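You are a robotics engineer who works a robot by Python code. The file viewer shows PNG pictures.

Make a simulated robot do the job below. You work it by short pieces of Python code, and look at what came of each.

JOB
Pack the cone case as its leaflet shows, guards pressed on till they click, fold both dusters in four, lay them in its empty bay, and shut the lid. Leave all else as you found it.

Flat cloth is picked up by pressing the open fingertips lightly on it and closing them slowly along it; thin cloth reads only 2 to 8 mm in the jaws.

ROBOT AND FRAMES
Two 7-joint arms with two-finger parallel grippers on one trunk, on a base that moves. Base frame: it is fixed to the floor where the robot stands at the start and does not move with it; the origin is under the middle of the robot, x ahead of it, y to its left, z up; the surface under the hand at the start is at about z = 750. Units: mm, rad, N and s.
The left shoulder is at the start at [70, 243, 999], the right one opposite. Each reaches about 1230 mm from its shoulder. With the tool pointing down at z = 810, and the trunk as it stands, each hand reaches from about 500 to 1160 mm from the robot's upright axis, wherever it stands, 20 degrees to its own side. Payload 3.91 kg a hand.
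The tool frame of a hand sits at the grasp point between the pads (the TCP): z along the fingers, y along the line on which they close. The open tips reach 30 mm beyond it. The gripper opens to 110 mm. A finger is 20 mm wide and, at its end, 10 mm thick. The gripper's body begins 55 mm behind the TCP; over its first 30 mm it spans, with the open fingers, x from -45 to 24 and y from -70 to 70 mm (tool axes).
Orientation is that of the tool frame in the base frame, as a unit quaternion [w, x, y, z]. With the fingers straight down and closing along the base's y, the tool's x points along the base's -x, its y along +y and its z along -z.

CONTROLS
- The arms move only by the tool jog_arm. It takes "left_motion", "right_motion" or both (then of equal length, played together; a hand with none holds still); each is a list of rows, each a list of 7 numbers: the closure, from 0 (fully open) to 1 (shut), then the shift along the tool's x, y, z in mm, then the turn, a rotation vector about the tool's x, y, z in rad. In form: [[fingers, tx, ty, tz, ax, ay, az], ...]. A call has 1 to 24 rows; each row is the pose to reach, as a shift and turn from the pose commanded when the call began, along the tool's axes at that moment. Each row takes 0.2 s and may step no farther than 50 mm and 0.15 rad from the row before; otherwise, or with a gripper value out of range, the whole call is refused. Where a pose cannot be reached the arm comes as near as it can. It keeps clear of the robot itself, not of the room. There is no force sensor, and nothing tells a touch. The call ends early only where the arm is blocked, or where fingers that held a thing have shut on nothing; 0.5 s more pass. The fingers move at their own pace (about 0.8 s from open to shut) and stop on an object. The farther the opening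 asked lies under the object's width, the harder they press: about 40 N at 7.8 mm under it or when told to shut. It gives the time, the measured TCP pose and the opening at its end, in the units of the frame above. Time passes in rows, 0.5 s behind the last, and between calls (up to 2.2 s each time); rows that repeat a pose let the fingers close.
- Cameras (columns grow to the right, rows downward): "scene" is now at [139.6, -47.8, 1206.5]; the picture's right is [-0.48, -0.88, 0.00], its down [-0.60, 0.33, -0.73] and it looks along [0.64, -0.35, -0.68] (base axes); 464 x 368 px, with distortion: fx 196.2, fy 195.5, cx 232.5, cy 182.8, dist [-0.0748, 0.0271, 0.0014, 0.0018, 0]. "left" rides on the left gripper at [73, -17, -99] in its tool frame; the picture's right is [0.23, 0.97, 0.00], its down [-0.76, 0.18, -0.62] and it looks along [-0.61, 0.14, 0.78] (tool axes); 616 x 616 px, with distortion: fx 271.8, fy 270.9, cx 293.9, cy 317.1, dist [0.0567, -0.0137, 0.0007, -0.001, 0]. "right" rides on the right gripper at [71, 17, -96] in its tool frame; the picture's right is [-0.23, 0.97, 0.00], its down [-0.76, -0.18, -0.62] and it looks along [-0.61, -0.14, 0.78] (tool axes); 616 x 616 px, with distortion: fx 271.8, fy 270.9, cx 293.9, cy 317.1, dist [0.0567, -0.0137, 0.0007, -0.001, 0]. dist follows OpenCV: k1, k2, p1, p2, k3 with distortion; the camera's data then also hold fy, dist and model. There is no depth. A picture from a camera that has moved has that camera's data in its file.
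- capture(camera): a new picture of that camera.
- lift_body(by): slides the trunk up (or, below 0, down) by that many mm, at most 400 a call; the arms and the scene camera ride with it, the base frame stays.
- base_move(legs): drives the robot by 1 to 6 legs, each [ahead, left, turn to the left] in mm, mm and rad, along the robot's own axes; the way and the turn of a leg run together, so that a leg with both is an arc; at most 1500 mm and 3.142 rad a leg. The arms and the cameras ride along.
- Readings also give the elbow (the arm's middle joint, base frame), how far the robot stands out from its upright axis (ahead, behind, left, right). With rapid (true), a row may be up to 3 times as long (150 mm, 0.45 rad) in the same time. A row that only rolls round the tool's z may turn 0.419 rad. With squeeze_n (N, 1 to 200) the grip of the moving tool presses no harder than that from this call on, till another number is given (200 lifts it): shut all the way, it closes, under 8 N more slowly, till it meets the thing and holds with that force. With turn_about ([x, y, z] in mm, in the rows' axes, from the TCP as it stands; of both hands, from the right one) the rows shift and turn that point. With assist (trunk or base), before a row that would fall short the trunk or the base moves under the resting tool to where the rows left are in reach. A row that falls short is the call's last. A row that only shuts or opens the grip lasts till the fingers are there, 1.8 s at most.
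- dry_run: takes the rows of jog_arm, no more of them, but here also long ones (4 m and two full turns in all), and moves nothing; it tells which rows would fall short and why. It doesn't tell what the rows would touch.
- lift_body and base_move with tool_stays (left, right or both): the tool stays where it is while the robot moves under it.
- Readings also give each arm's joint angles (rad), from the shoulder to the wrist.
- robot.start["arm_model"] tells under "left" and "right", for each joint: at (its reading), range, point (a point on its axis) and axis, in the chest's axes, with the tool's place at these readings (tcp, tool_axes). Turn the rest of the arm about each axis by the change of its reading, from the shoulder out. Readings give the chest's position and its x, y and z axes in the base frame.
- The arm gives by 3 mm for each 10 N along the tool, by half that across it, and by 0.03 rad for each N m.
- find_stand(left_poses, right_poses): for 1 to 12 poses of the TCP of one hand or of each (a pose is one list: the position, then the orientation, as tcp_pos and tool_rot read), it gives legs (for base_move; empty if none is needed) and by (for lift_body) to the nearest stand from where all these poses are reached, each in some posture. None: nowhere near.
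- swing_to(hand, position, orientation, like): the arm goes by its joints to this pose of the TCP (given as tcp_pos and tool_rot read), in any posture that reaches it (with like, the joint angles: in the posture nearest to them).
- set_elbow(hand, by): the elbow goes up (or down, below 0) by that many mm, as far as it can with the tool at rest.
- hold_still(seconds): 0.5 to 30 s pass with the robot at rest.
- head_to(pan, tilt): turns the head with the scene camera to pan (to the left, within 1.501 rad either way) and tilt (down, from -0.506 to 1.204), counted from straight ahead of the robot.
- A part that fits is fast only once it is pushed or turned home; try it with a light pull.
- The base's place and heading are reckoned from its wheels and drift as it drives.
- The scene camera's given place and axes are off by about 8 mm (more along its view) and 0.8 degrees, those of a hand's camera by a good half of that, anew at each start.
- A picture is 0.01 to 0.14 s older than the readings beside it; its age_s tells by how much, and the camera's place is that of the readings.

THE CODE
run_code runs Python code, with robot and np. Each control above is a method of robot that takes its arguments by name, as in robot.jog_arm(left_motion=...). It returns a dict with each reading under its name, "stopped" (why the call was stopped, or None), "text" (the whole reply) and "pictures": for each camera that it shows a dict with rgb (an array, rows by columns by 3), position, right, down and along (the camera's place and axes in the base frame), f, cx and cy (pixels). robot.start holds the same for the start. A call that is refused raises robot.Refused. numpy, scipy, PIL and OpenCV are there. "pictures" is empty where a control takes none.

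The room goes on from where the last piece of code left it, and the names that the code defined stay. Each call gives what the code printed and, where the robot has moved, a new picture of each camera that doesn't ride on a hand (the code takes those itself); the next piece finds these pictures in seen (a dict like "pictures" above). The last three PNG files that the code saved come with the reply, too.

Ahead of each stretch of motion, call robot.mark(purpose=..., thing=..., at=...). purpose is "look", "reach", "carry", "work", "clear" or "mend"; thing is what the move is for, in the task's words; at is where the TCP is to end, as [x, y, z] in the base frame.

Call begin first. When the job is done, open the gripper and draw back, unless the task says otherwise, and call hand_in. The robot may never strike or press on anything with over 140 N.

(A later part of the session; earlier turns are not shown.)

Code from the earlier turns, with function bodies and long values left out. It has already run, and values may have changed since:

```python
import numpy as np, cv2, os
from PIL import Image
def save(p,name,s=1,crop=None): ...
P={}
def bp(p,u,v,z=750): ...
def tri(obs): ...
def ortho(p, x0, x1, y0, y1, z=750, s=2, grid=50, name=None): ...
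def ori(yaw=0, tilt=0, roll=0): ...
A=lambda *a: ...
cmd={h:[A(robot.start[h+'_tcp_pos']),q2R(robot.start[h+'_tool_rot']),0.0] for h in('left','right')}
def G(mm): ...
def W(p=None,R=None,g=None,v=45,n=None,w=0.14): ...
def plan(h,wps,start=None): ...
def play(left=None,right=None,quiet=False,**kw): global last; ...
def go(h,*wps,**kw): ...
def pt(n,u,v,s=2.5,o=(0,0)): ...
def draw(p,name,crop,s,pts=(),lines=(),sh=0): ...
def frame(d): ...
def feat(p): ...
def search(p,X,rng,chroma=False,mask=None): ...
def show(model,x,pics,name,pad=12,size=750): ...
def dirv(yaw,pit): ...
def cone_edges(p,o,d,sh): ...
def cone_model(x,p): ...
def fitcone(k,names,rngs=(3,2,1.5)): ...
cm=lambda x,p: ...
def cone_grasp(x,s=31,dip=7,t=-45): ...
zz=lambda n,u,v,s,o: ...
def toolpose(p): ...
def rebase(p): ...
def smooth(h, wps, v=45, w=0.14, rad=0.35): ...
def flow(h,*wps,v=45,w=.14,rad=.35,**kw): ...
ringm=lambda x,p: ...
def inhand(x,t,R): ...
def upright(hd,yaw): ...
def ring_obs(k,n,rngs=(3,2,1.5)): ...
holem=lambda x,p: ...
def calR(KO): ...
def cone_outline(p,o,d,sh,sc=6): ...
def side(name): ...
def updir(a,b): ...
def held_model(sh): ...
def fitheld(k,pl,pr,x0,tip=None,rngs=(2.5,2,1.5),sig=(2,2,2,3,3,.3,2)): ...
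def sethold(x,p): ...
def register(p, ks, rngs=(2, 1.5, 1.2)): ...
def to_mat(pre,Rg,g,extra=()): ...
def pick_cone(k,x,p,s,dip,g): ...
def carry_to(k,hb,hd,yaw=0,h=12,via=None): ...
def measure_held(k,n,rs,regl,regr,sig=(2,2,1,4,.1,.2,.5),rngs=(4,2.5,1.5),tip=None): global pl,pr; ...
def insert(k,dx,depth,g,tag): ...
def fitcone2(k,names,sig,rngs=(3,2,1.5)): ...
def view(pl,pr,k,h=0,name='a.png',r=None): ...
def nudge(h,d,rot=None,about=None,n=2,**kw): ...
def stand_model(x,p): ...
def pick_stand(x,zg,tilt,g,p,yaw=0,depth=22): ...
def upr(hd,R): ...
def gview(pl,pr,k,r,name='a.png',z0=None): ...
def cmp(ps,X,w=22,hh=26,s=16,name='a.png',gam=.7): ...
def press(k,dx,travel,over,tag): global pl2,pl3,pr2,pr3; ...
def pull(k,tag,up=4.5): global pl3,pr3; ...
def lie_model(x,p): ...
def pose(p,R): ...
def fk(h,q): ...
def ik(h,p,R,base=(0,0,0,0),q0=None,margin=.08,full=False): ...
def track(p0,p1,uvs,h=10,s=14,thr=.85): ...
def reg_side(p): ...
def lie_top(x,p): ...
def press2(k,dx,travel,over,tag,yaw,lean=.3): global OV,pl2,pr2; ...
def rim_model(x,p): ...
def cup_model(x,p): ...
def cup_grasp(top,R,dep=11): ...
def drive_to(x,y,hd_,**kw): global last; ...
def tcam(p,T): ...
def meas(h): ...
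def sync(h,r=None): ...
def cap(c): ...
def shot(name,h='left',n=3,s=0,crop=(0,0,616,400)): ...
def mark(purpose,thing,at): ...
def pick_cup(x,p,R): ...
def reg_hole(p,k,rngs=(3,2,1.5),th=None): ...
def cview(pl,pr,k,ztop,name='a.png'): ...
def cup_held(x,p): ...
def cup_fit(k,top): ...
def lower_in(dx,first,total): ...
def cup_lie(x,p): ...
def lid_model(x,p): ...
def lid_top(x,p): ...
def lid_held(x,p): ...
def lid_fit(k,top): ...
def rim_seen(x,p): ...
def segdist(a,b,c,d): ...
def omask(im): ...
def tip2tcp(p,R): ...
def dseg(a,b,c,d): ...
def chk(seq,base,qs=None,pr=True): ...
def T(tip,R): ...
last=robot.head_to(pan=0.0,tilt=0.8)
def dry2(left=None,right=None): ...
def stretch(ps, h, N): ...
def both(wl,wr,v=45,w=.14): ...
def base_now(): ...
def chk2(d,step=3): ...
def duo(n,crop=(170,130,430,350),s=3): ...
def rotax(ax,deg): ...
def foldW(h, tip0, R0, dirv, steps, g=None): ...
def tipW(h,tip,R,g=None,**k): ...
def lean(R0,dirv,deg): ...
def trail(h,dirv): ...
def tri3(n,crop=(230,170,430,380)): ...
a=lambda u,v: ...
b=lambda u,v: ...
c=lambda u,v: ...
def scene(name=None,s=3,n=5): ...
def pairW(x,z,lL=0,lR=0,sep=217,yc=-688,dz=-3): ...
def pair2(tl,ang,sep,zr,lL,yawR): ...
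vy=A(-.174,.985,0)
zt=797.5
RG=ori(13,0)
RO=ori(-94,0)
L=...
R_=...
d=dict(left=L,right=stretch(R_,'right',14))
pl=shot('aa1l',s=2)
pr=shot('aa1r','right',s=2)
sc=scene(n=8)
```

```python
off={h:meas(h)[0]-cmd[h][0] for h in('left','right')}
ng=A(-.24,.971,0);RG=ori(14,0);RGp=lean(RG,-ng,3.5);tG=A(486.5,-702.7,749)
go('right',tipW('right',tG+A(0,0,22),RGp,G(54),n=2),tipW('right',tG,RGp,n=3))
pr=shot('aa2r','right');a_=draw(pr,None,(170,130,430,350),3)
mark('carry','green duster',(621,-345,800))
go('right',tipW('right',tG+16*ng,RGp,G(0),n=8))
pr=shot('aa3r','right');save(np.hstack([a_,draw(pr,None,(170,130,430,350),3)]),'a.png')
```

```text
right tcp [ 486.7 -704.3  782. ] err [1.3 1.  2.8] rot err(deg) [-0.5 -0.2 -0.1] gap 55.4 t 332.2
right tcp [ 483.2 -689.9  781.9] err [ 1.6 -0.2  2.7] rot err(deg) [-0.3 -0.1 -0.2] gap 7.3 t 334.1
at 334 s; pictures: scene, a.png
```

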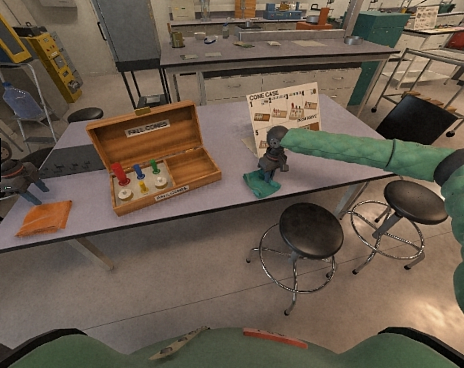

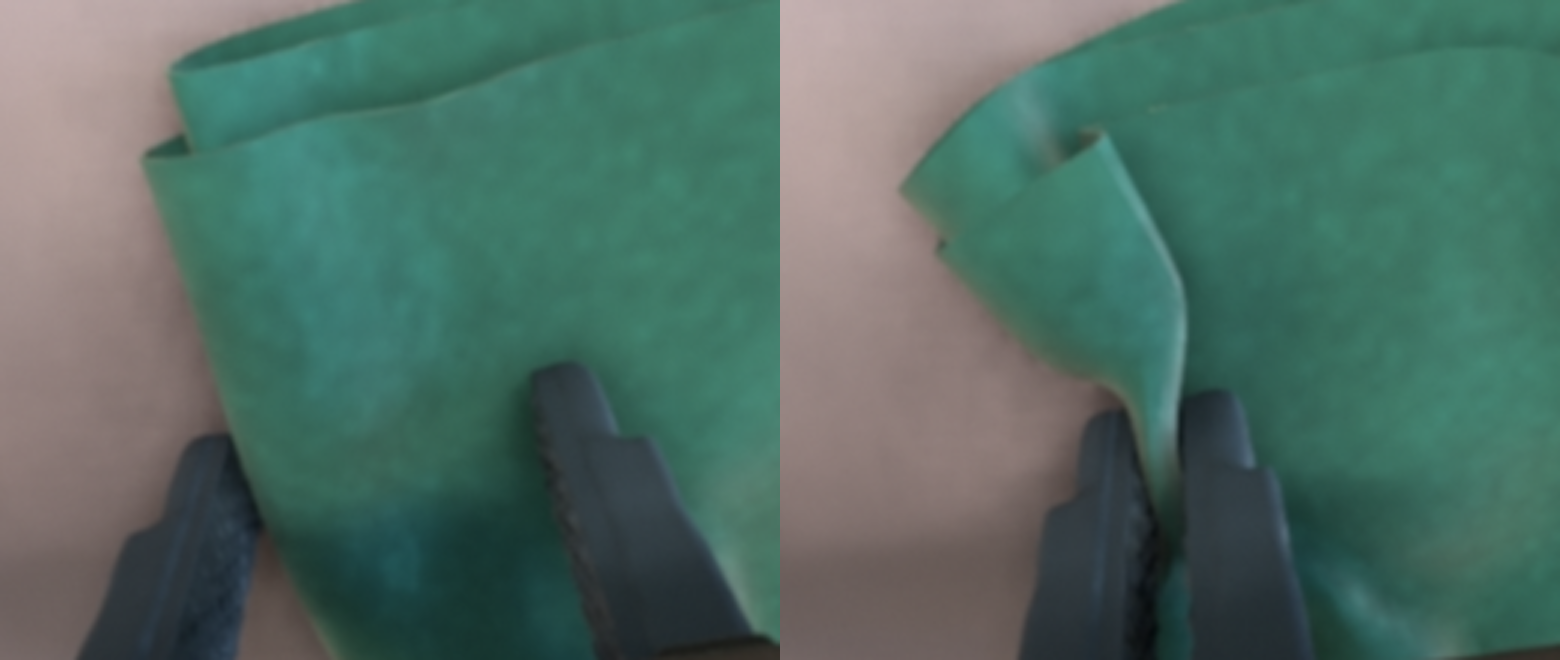

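```python
p=scene('s200',s=3)
a=shot('r200','right',s=2)
print(meas('right'),meas('left'))
print(last['text'])
```

```text
(array([ 483.2, -689.9,  781.9]), array([[-1. , -0.2, -0. ],
       [-0.2,  1. ,  0.1],
       [-0. ,  0.1, -1. ]])) (array([588.5, 207. , 843.4]), array([[ 0.1,  1. ,  0. ],
       [ 1. , -0.1, -0. ],
       [-0. ,  0. , -1. ]]))
time: 334.1
left_tcp_pos: [587.6, 214.5, 843.4]
left_tool_rot: [0.002, 0.726, 0.688, -0.001]
left_finger_gap: 55.2
left_joint angles: [1.808, 1.578, -2.04, 1.754, 1.525, -1.332, -1.182]
left_elbow: [125.0, 390.0, 1155.0]
right_tcp_pos: [492.5, -683.6, 781.9]
right_tool_rot: [-0.003, -0.126, 0.992, 0.028]
right_finger_gap: 7.3
right_joint angles: [1.302, 0.763, -1.578, 1.829, 1.374, -1.398, 0.56]
right_elbow: [125.0, -1032.0, 1053.0]
right joints allow a turn about the tool's z of: [2.443, -3.491]
trunk travel left (down, up): [-609.0, 331.0]
robot x, y, heading: [-180.2, -340.2, -0.263]
stands out: [800.0, 270.0, 860.0, 670.0]
chest position: [-168.9, -339.4, 1163.7]
chest axes: [[0.9658, -0.2592, -0.0071], [0.2592, 0.9658, -0.0029], [0.0076, 0.0009, 1.0]]
head pan, tilt: [-0.002, 0.798]
at 334 s; pictures: s200.png, r200.png
```

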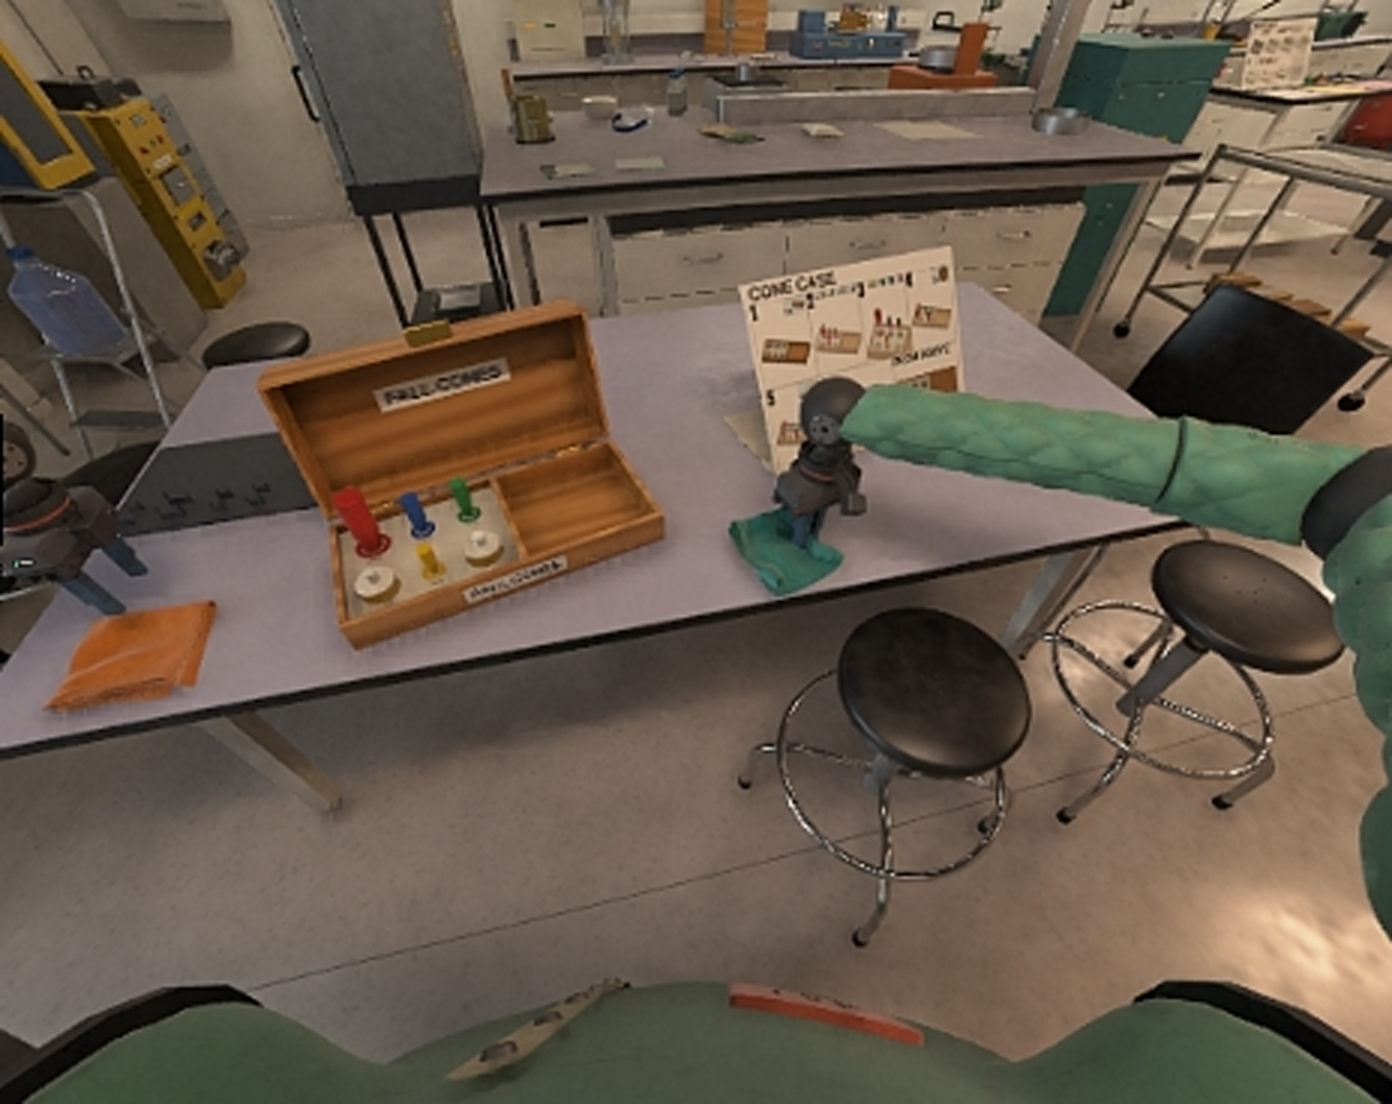

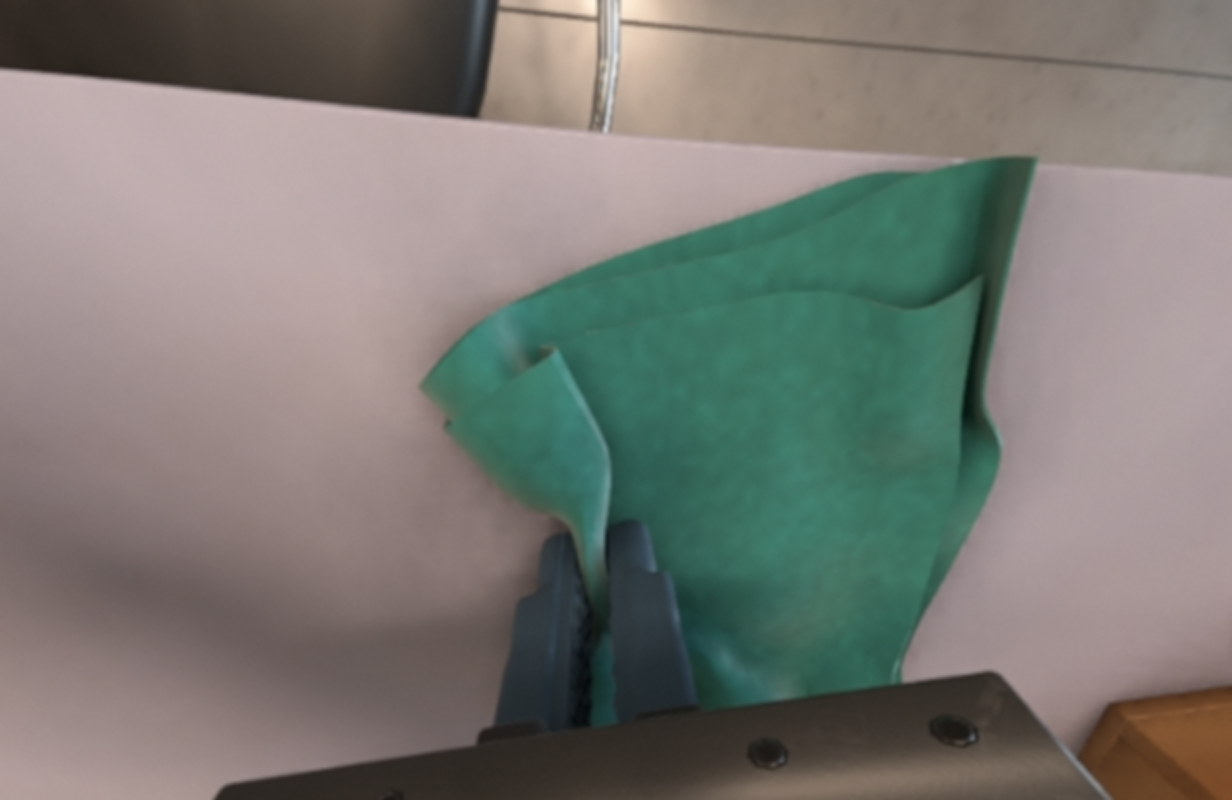

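```python
tip0=cmd['right'][0]+30*cmd['right'][1][:,2]
print(tip0)
t1=tip0+14*ng+A([0,0,42])
ok=go('right',W(tip2tcp(t1,RGp),RGp,1.0,n=4))
a=shot('r201','right',s=2)
p=scene('s201',s=3)
save(draw(p,None,(200,120,340,230),8),'s201c.png')
```

```text
[ 481.2 -687.9  749.2]
right tcp [ 479.4 -675.5  820.5] err [ 1.1  0.6 -0.7] rot err(deg) [-0.3 -0.  -0.1] gap 2.9 t 335.3
at 335 s; pictures: scene, r201.png, s201.png, s201c.png
```

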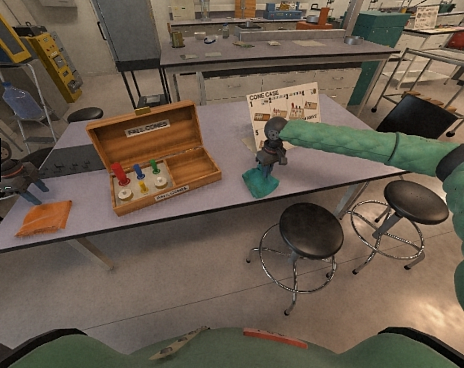

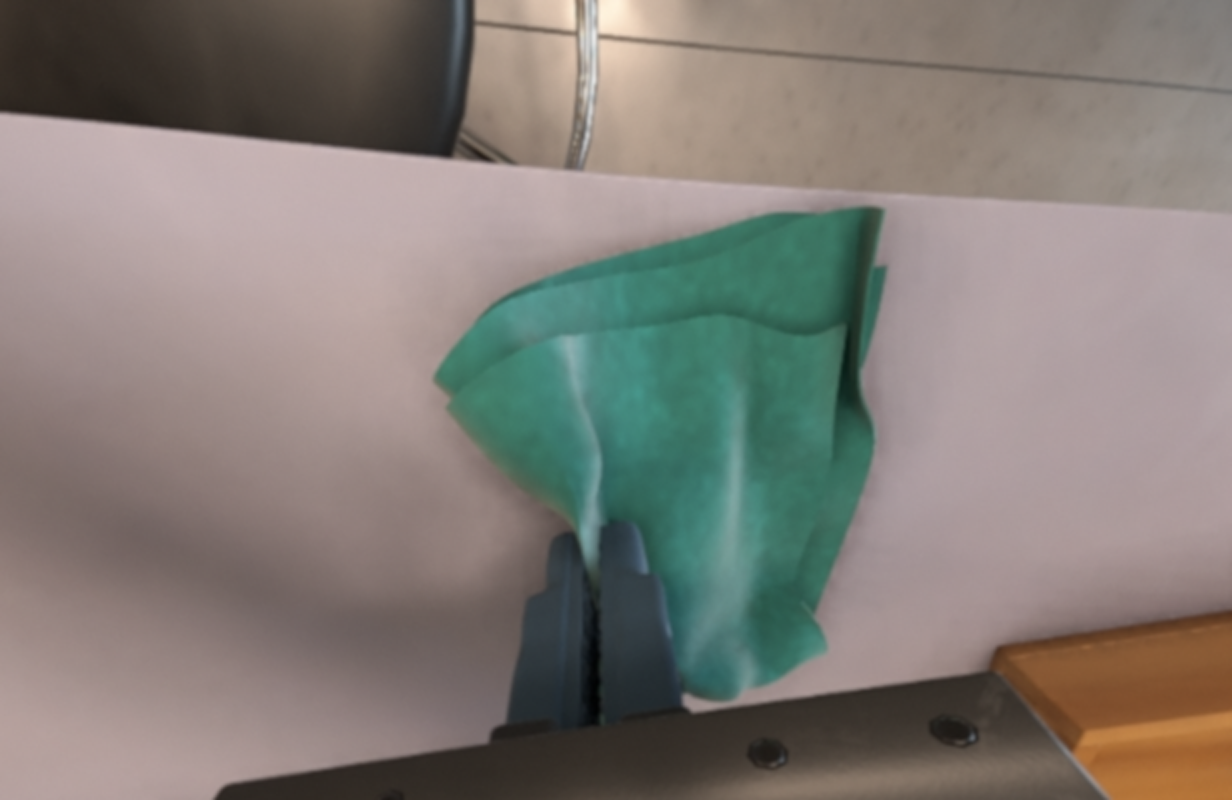

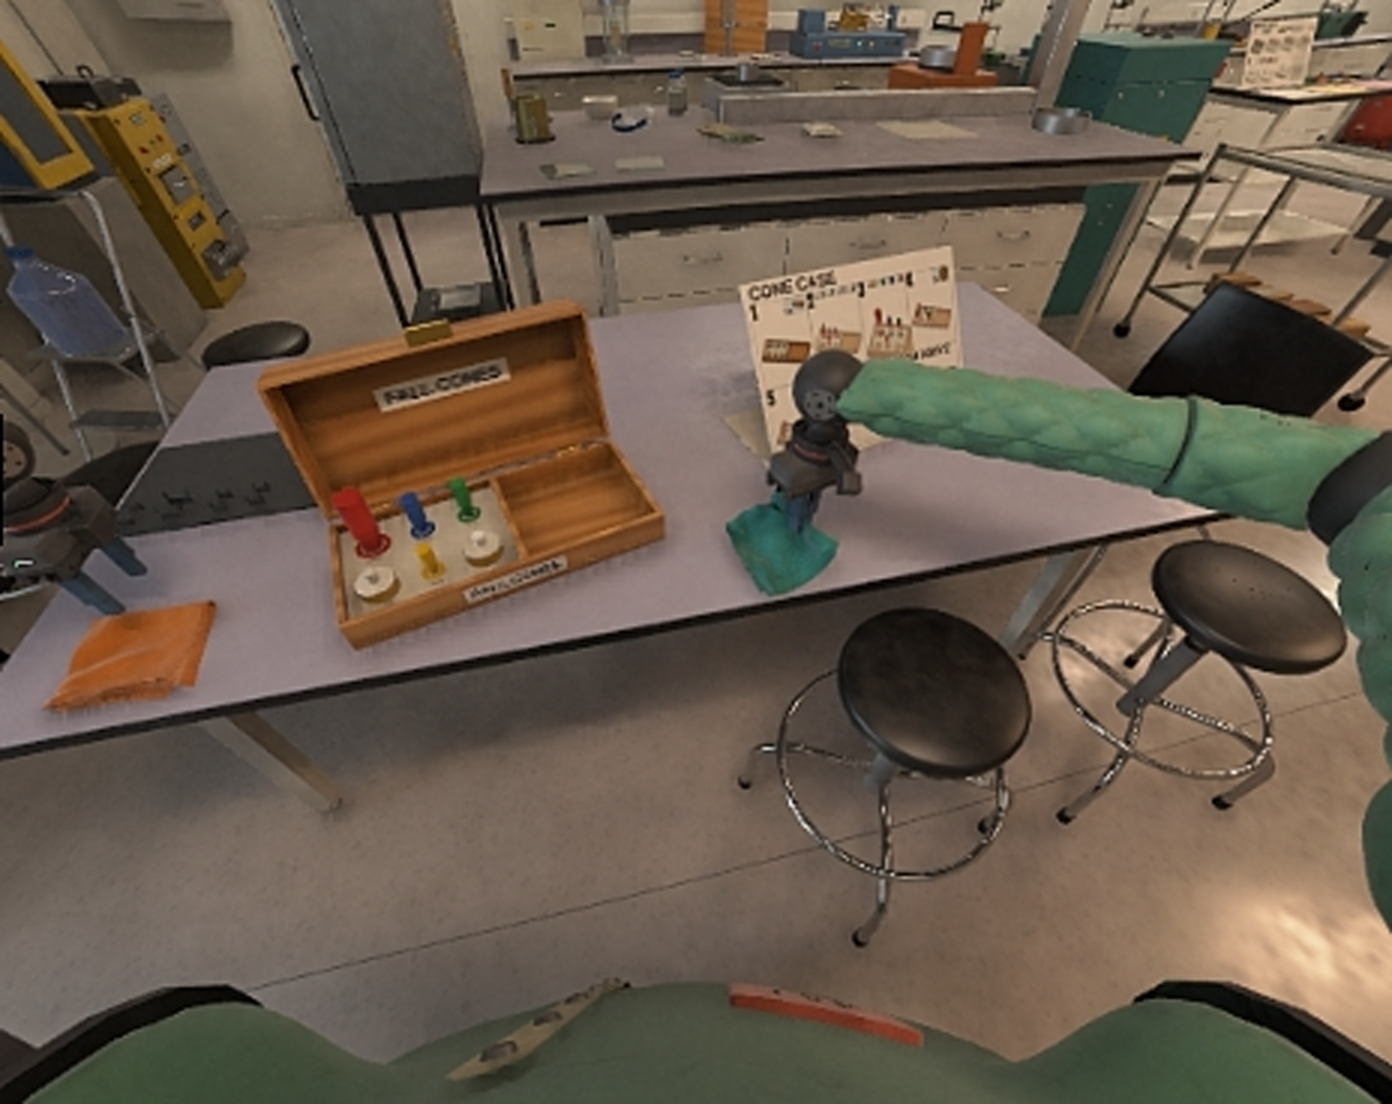

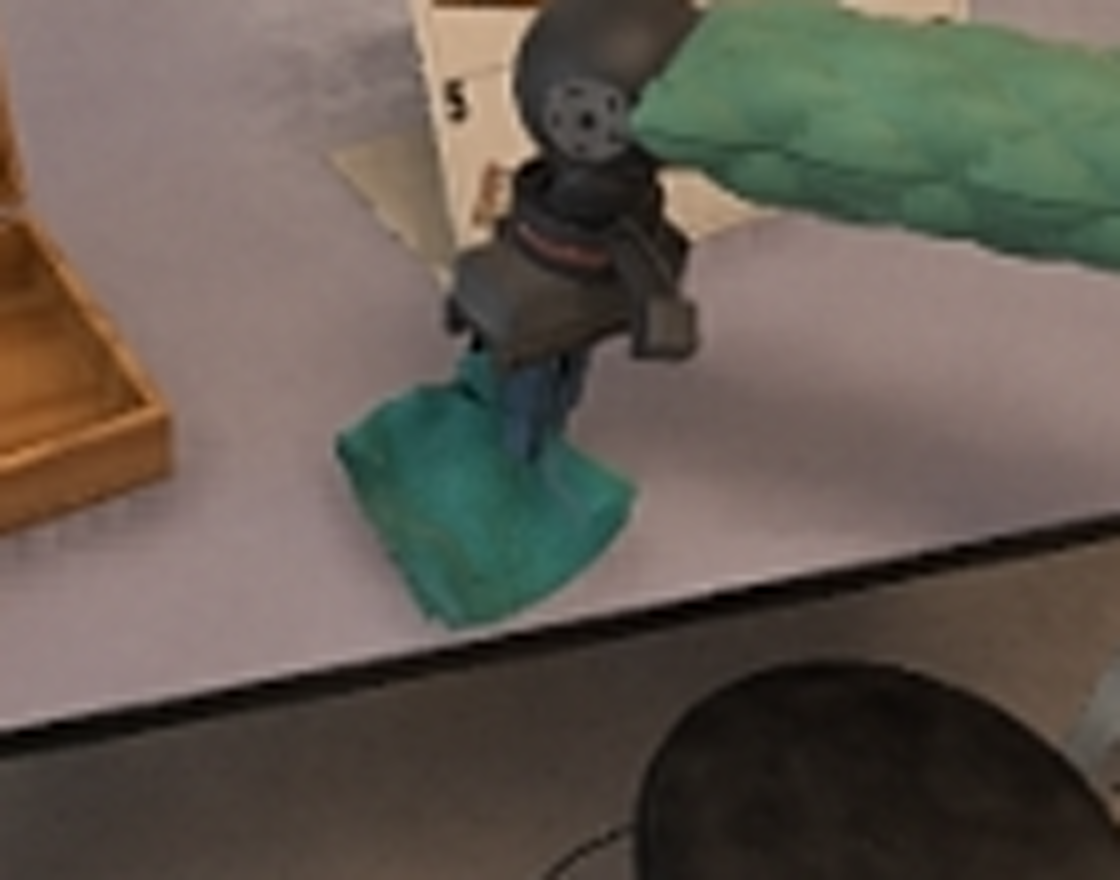

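```python
print([k for k in P][-25:])
ims=[ortho(P[k],370,600,-780,-550,z=753,s=3,grid=20) for k in ['r200','r201']]
Image.fromarray(np.hstack(ims)).save('cmp.png')
```

```text
['t3l', 't3r', 't4l', 't4r', 't5l', 't5r', 't6l', 't6r', 't6s', 't7l', 't7r', 't7s', 't8l', 't8r', 't9l', 't9r', 'aa1l', 'aa1r', 'aa1s', 'aa2r', 'aa3r', 's200', 'r200', 'r201', 's201']
at 335 s; pictures: cmp.png
```

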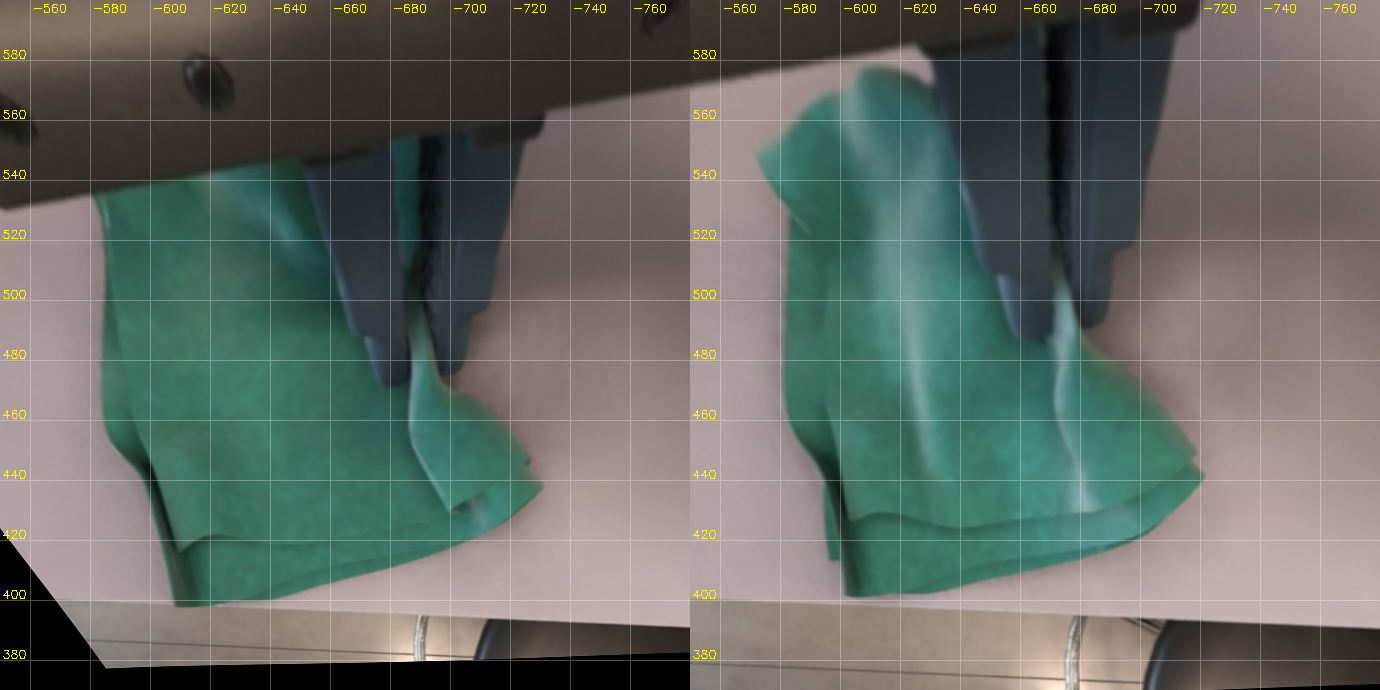

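```python
RG2=lean(ori(13,0),-ng,2)
t2=A([484,-648,828.])
ok=go('right',W(tip2tcp(t2,RG2),RG2,1.0,n=4))
a=shot('r202','right',s=2)
p=scene('s202',s=3)
save(draw(p,None,(200,120,340,230),8),'s202c.png')
```

```text
right tcp [ 485.9 -648.5  857.9] err [ 1.6  0.5 -0.1] rot err(deg) [-0.4  0.1  0.1] gap 2.9 t 336.5
at 337 s; pictures: scene, r202.png, s202.png, s202c.png
```

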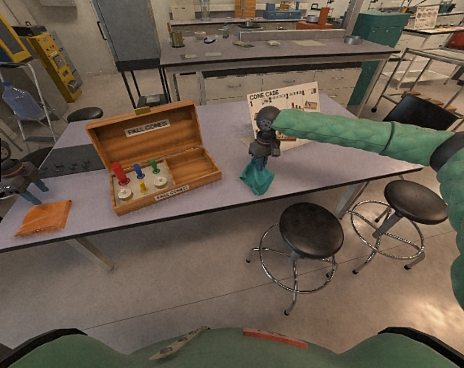

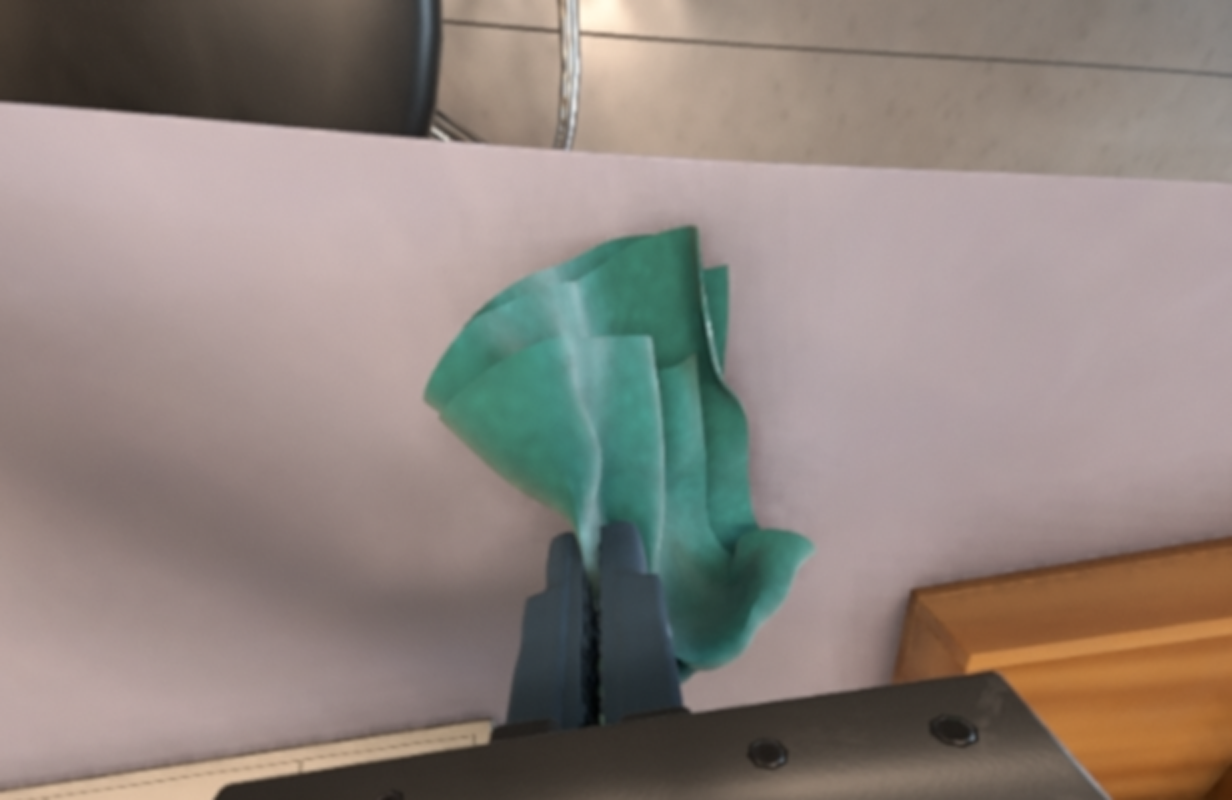

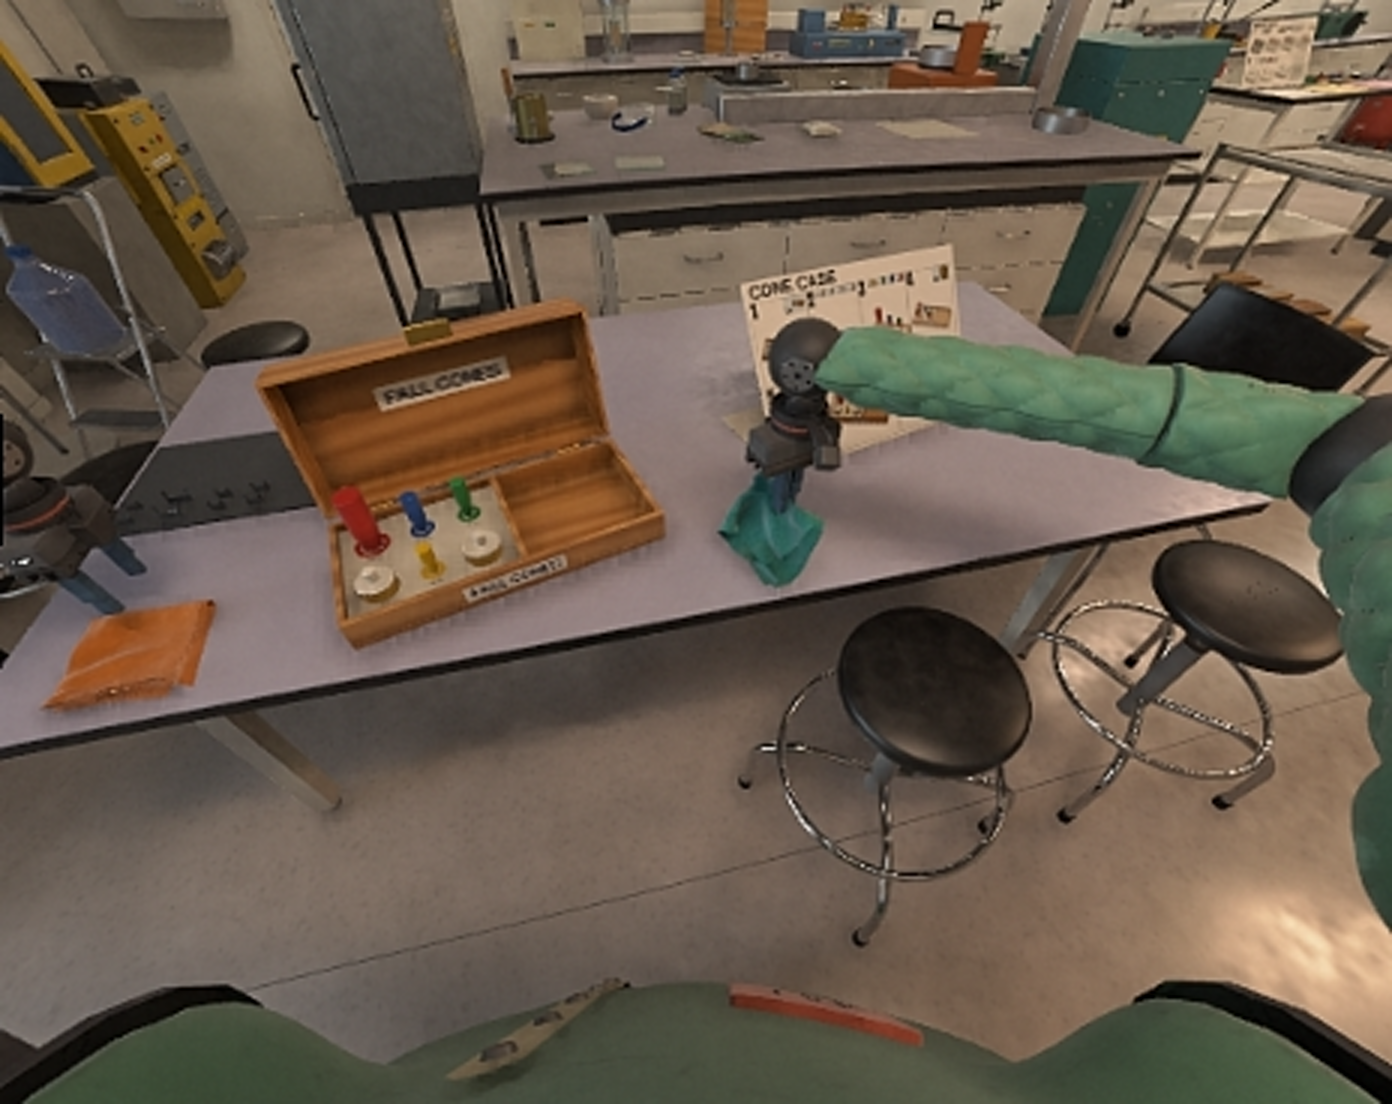

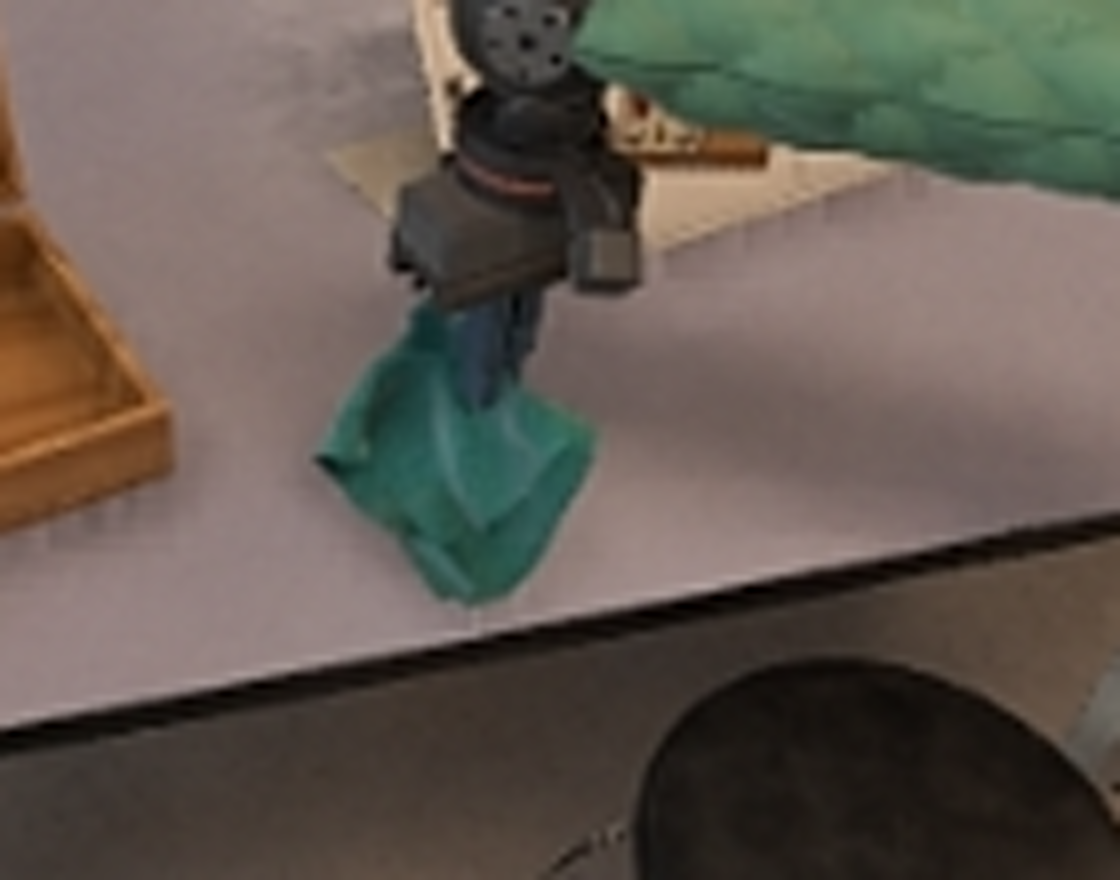

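```python
for nm,(h,s) in dict(spine=((424,400),(597,437)),topfree=((652,337),(485,530)),infree=((695,227),(470,605)),far=((814,545),(316,460))).items():
    print(nm,tri([pt('r202',*h,2,(0,0)),pt('s202',*s,8,(200,120))]))
save(draw(P['r202'],None,(190,90,430,360),5),'r202c.png')
l=shot('l202','left',s=2)
```

```text
spine (array([ 443.1, -688. ,  830.7]), [1.1, 1.1])
topfree (array([ 437.6, -631.2,  785.4]), [0.2, 0.2])
infree (array([ 413.6, -617.1,  758.8]), [0.5, 0.5])
far (array([ 507.4, -564.7,  784.8]), [0.7, 0.7])
at 337 s; pictures: r202c.png, l202.png
```

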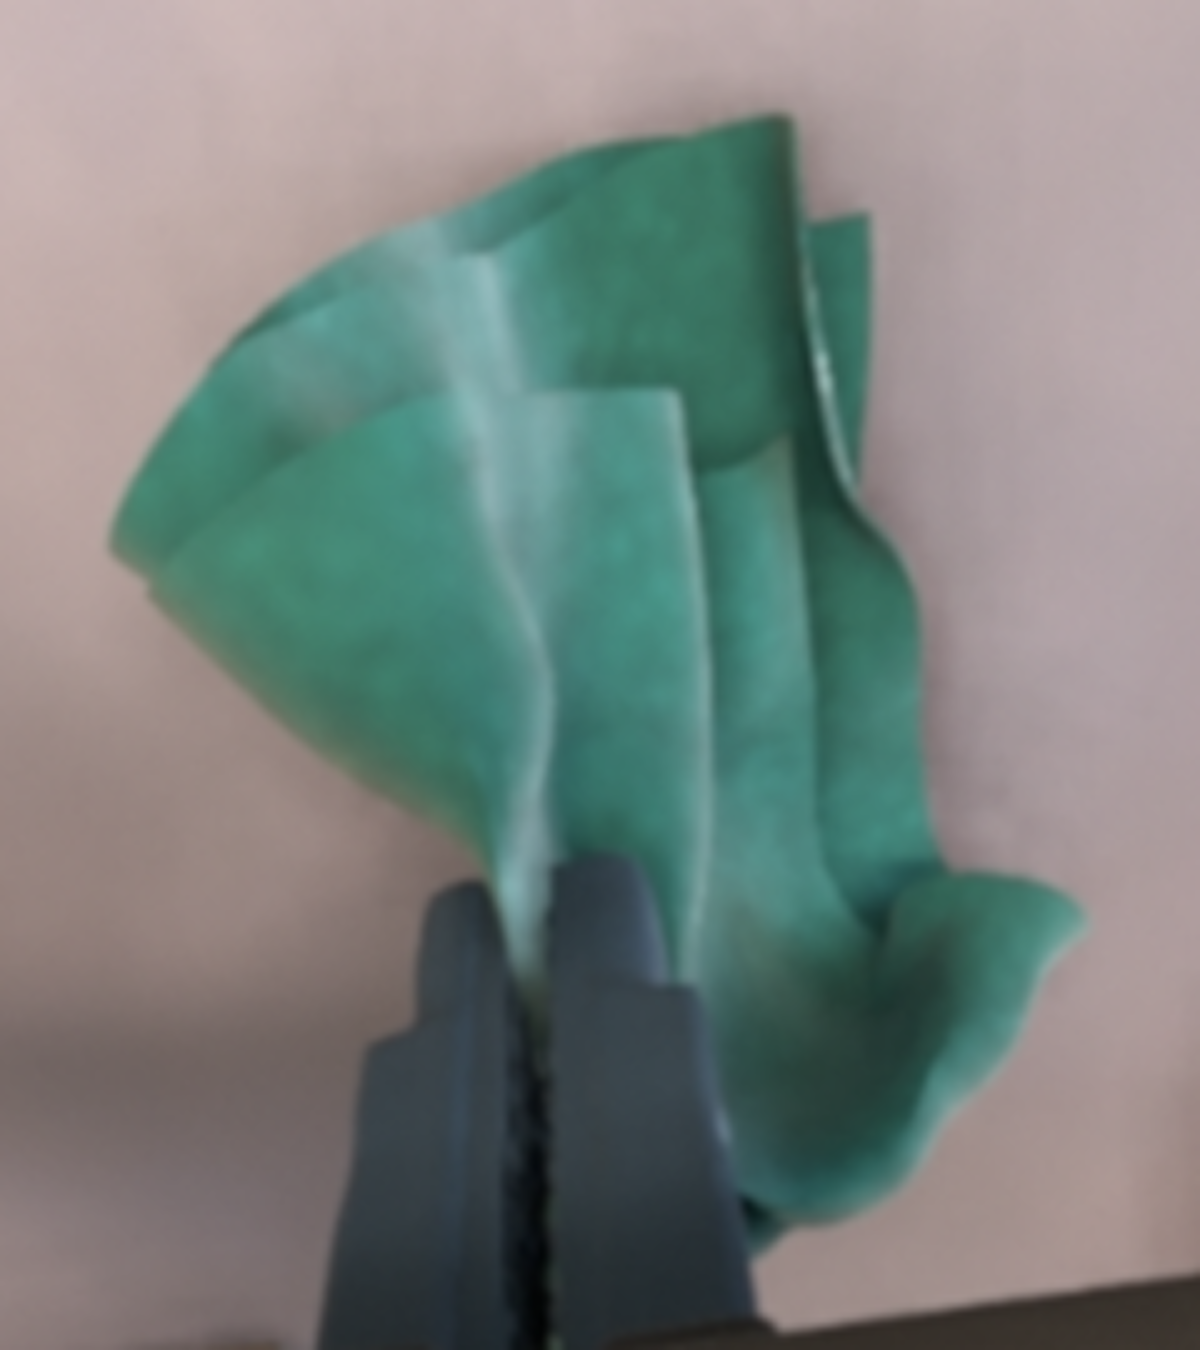

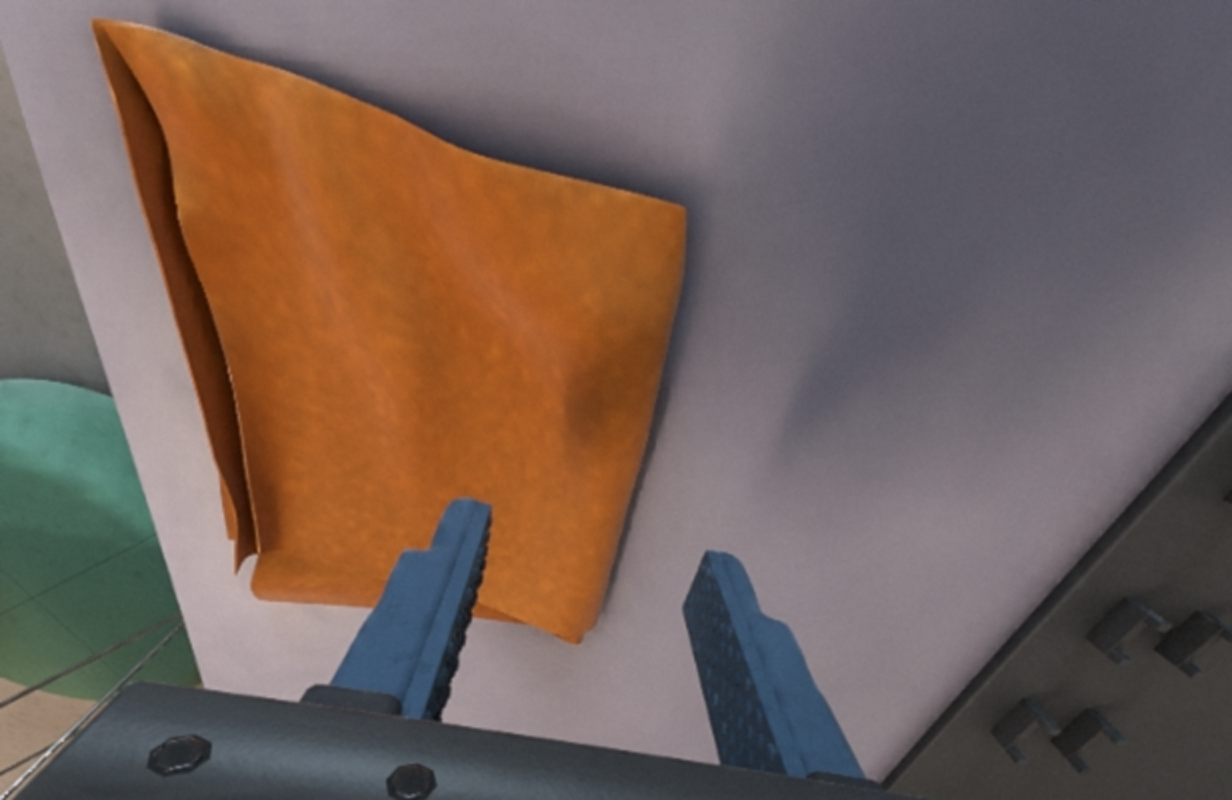

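```python
uB=A([np.cos(np.radians(11)),np.sin(np.radians(11)),0]);vB=A([-uB[1],uB[0],0]);cB=A([627,-378,0.])
def B(u,v,z): return cB+u*uB+v*vB+A([0,0,z])
wps=[tipW('right',[484,-622,885],ori(22,0),1.0),tipW('right',[472,-520,897],ori(62,0),1.0),tipW('right',B(-150,0,888),ori(101,0),1.0)]
d=dict(right=smooth('right',wps,v=35,w=.14))
print(len(d['right']))
dry2(**d);chk2(d)
d2=dict(right=d['right']+plan('right',[tipW('right',B(-60,0,865),ori(101,0),1.0),tipW('right',B(40,0,770),ori(101,0),1.0)],start=d['right'][-1]))
dry2(**d2);chk2(d2)
```

```text
13
13 every row is in reach
2 | r e0 j4 1.92 j5 1.47 j6 -1.57 j7 0.49 elb [175, -1003, 1111] obs 273
5 | r e0 j4 1.93 j5 1.48 j6 -1.57 j7 0.19 elb [208, -972, 1115] obs 305
8 | r e0 j4 1.92 j5 1.48 j6 -1.57 j7 -0.12 elb [245, -932, 1117] obs 318
11 | r e0 j4 1.87 j5 1.48 j6 -1.56 j7 -0.44 elb [281, -881, 1116] obs 304
12 | r e0 j4 1.86 j5 1.48 j6 -1.56 j7 -0.51 elb [288, -870, 1116] obs 301
20 every row is in reach
2 | r e0 j4 1.92 j5 1.47 j6 -1.57 j7 0.49 elb [175, -1003, 1111] obs 273
5 | r e0 j4 1.93 j5 1.48 j6 -1.57 j7 0.19 elb [208, -972, 1115] obs 305
8 | r e0 j4 1.92 j5 1.48 j6 -1.57 j7 -0.12 elb [245, -932, 1117] obs 318
11 | r e0 j4 1.87 j5 1.48 j6 -1.56 j7 -0.44 elb [281, -881, 1116] obs 304
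14 | r e0 j4 1.70 j5 1.47 j6 -1.54 j7 -0.60 elb [304, -839, 1110] obs 241
17 | r e0 j4 1.45 j5 1.44 j6 -1.49 j7 -0.74 elb [325, -785, 1084] obs 161
19 | r e0 j4 1.25 j5 1.42 j6 -1.44 j7 -0.85 elb [335, -741, 1060] obs 111
at 337 s; pictures: scene
```

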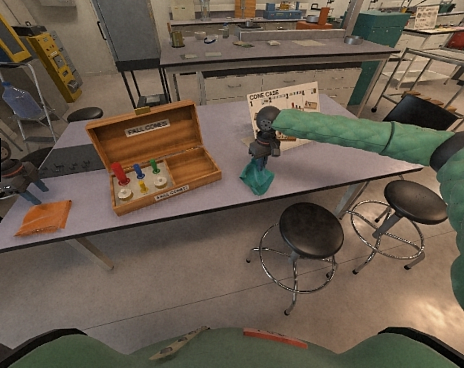

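```python
mark('carry','green duster',B(38,0,800))
ok=play(**d)
a=shot('r203','right',s=2)
p=scene('s203',s=3)
save(draw(p,None,(120,100,280,230),7),'s203c.png')
```

```text
right tcp [ 479.4 -406.1  917.1] err [ 1.1  1.3 -1.1] rot err(deg) [0.1 0.1 0.1] gap 2.9 t 339.6
at 340 s; pictures: scene, r203.png, s203.png, s203c.png
```

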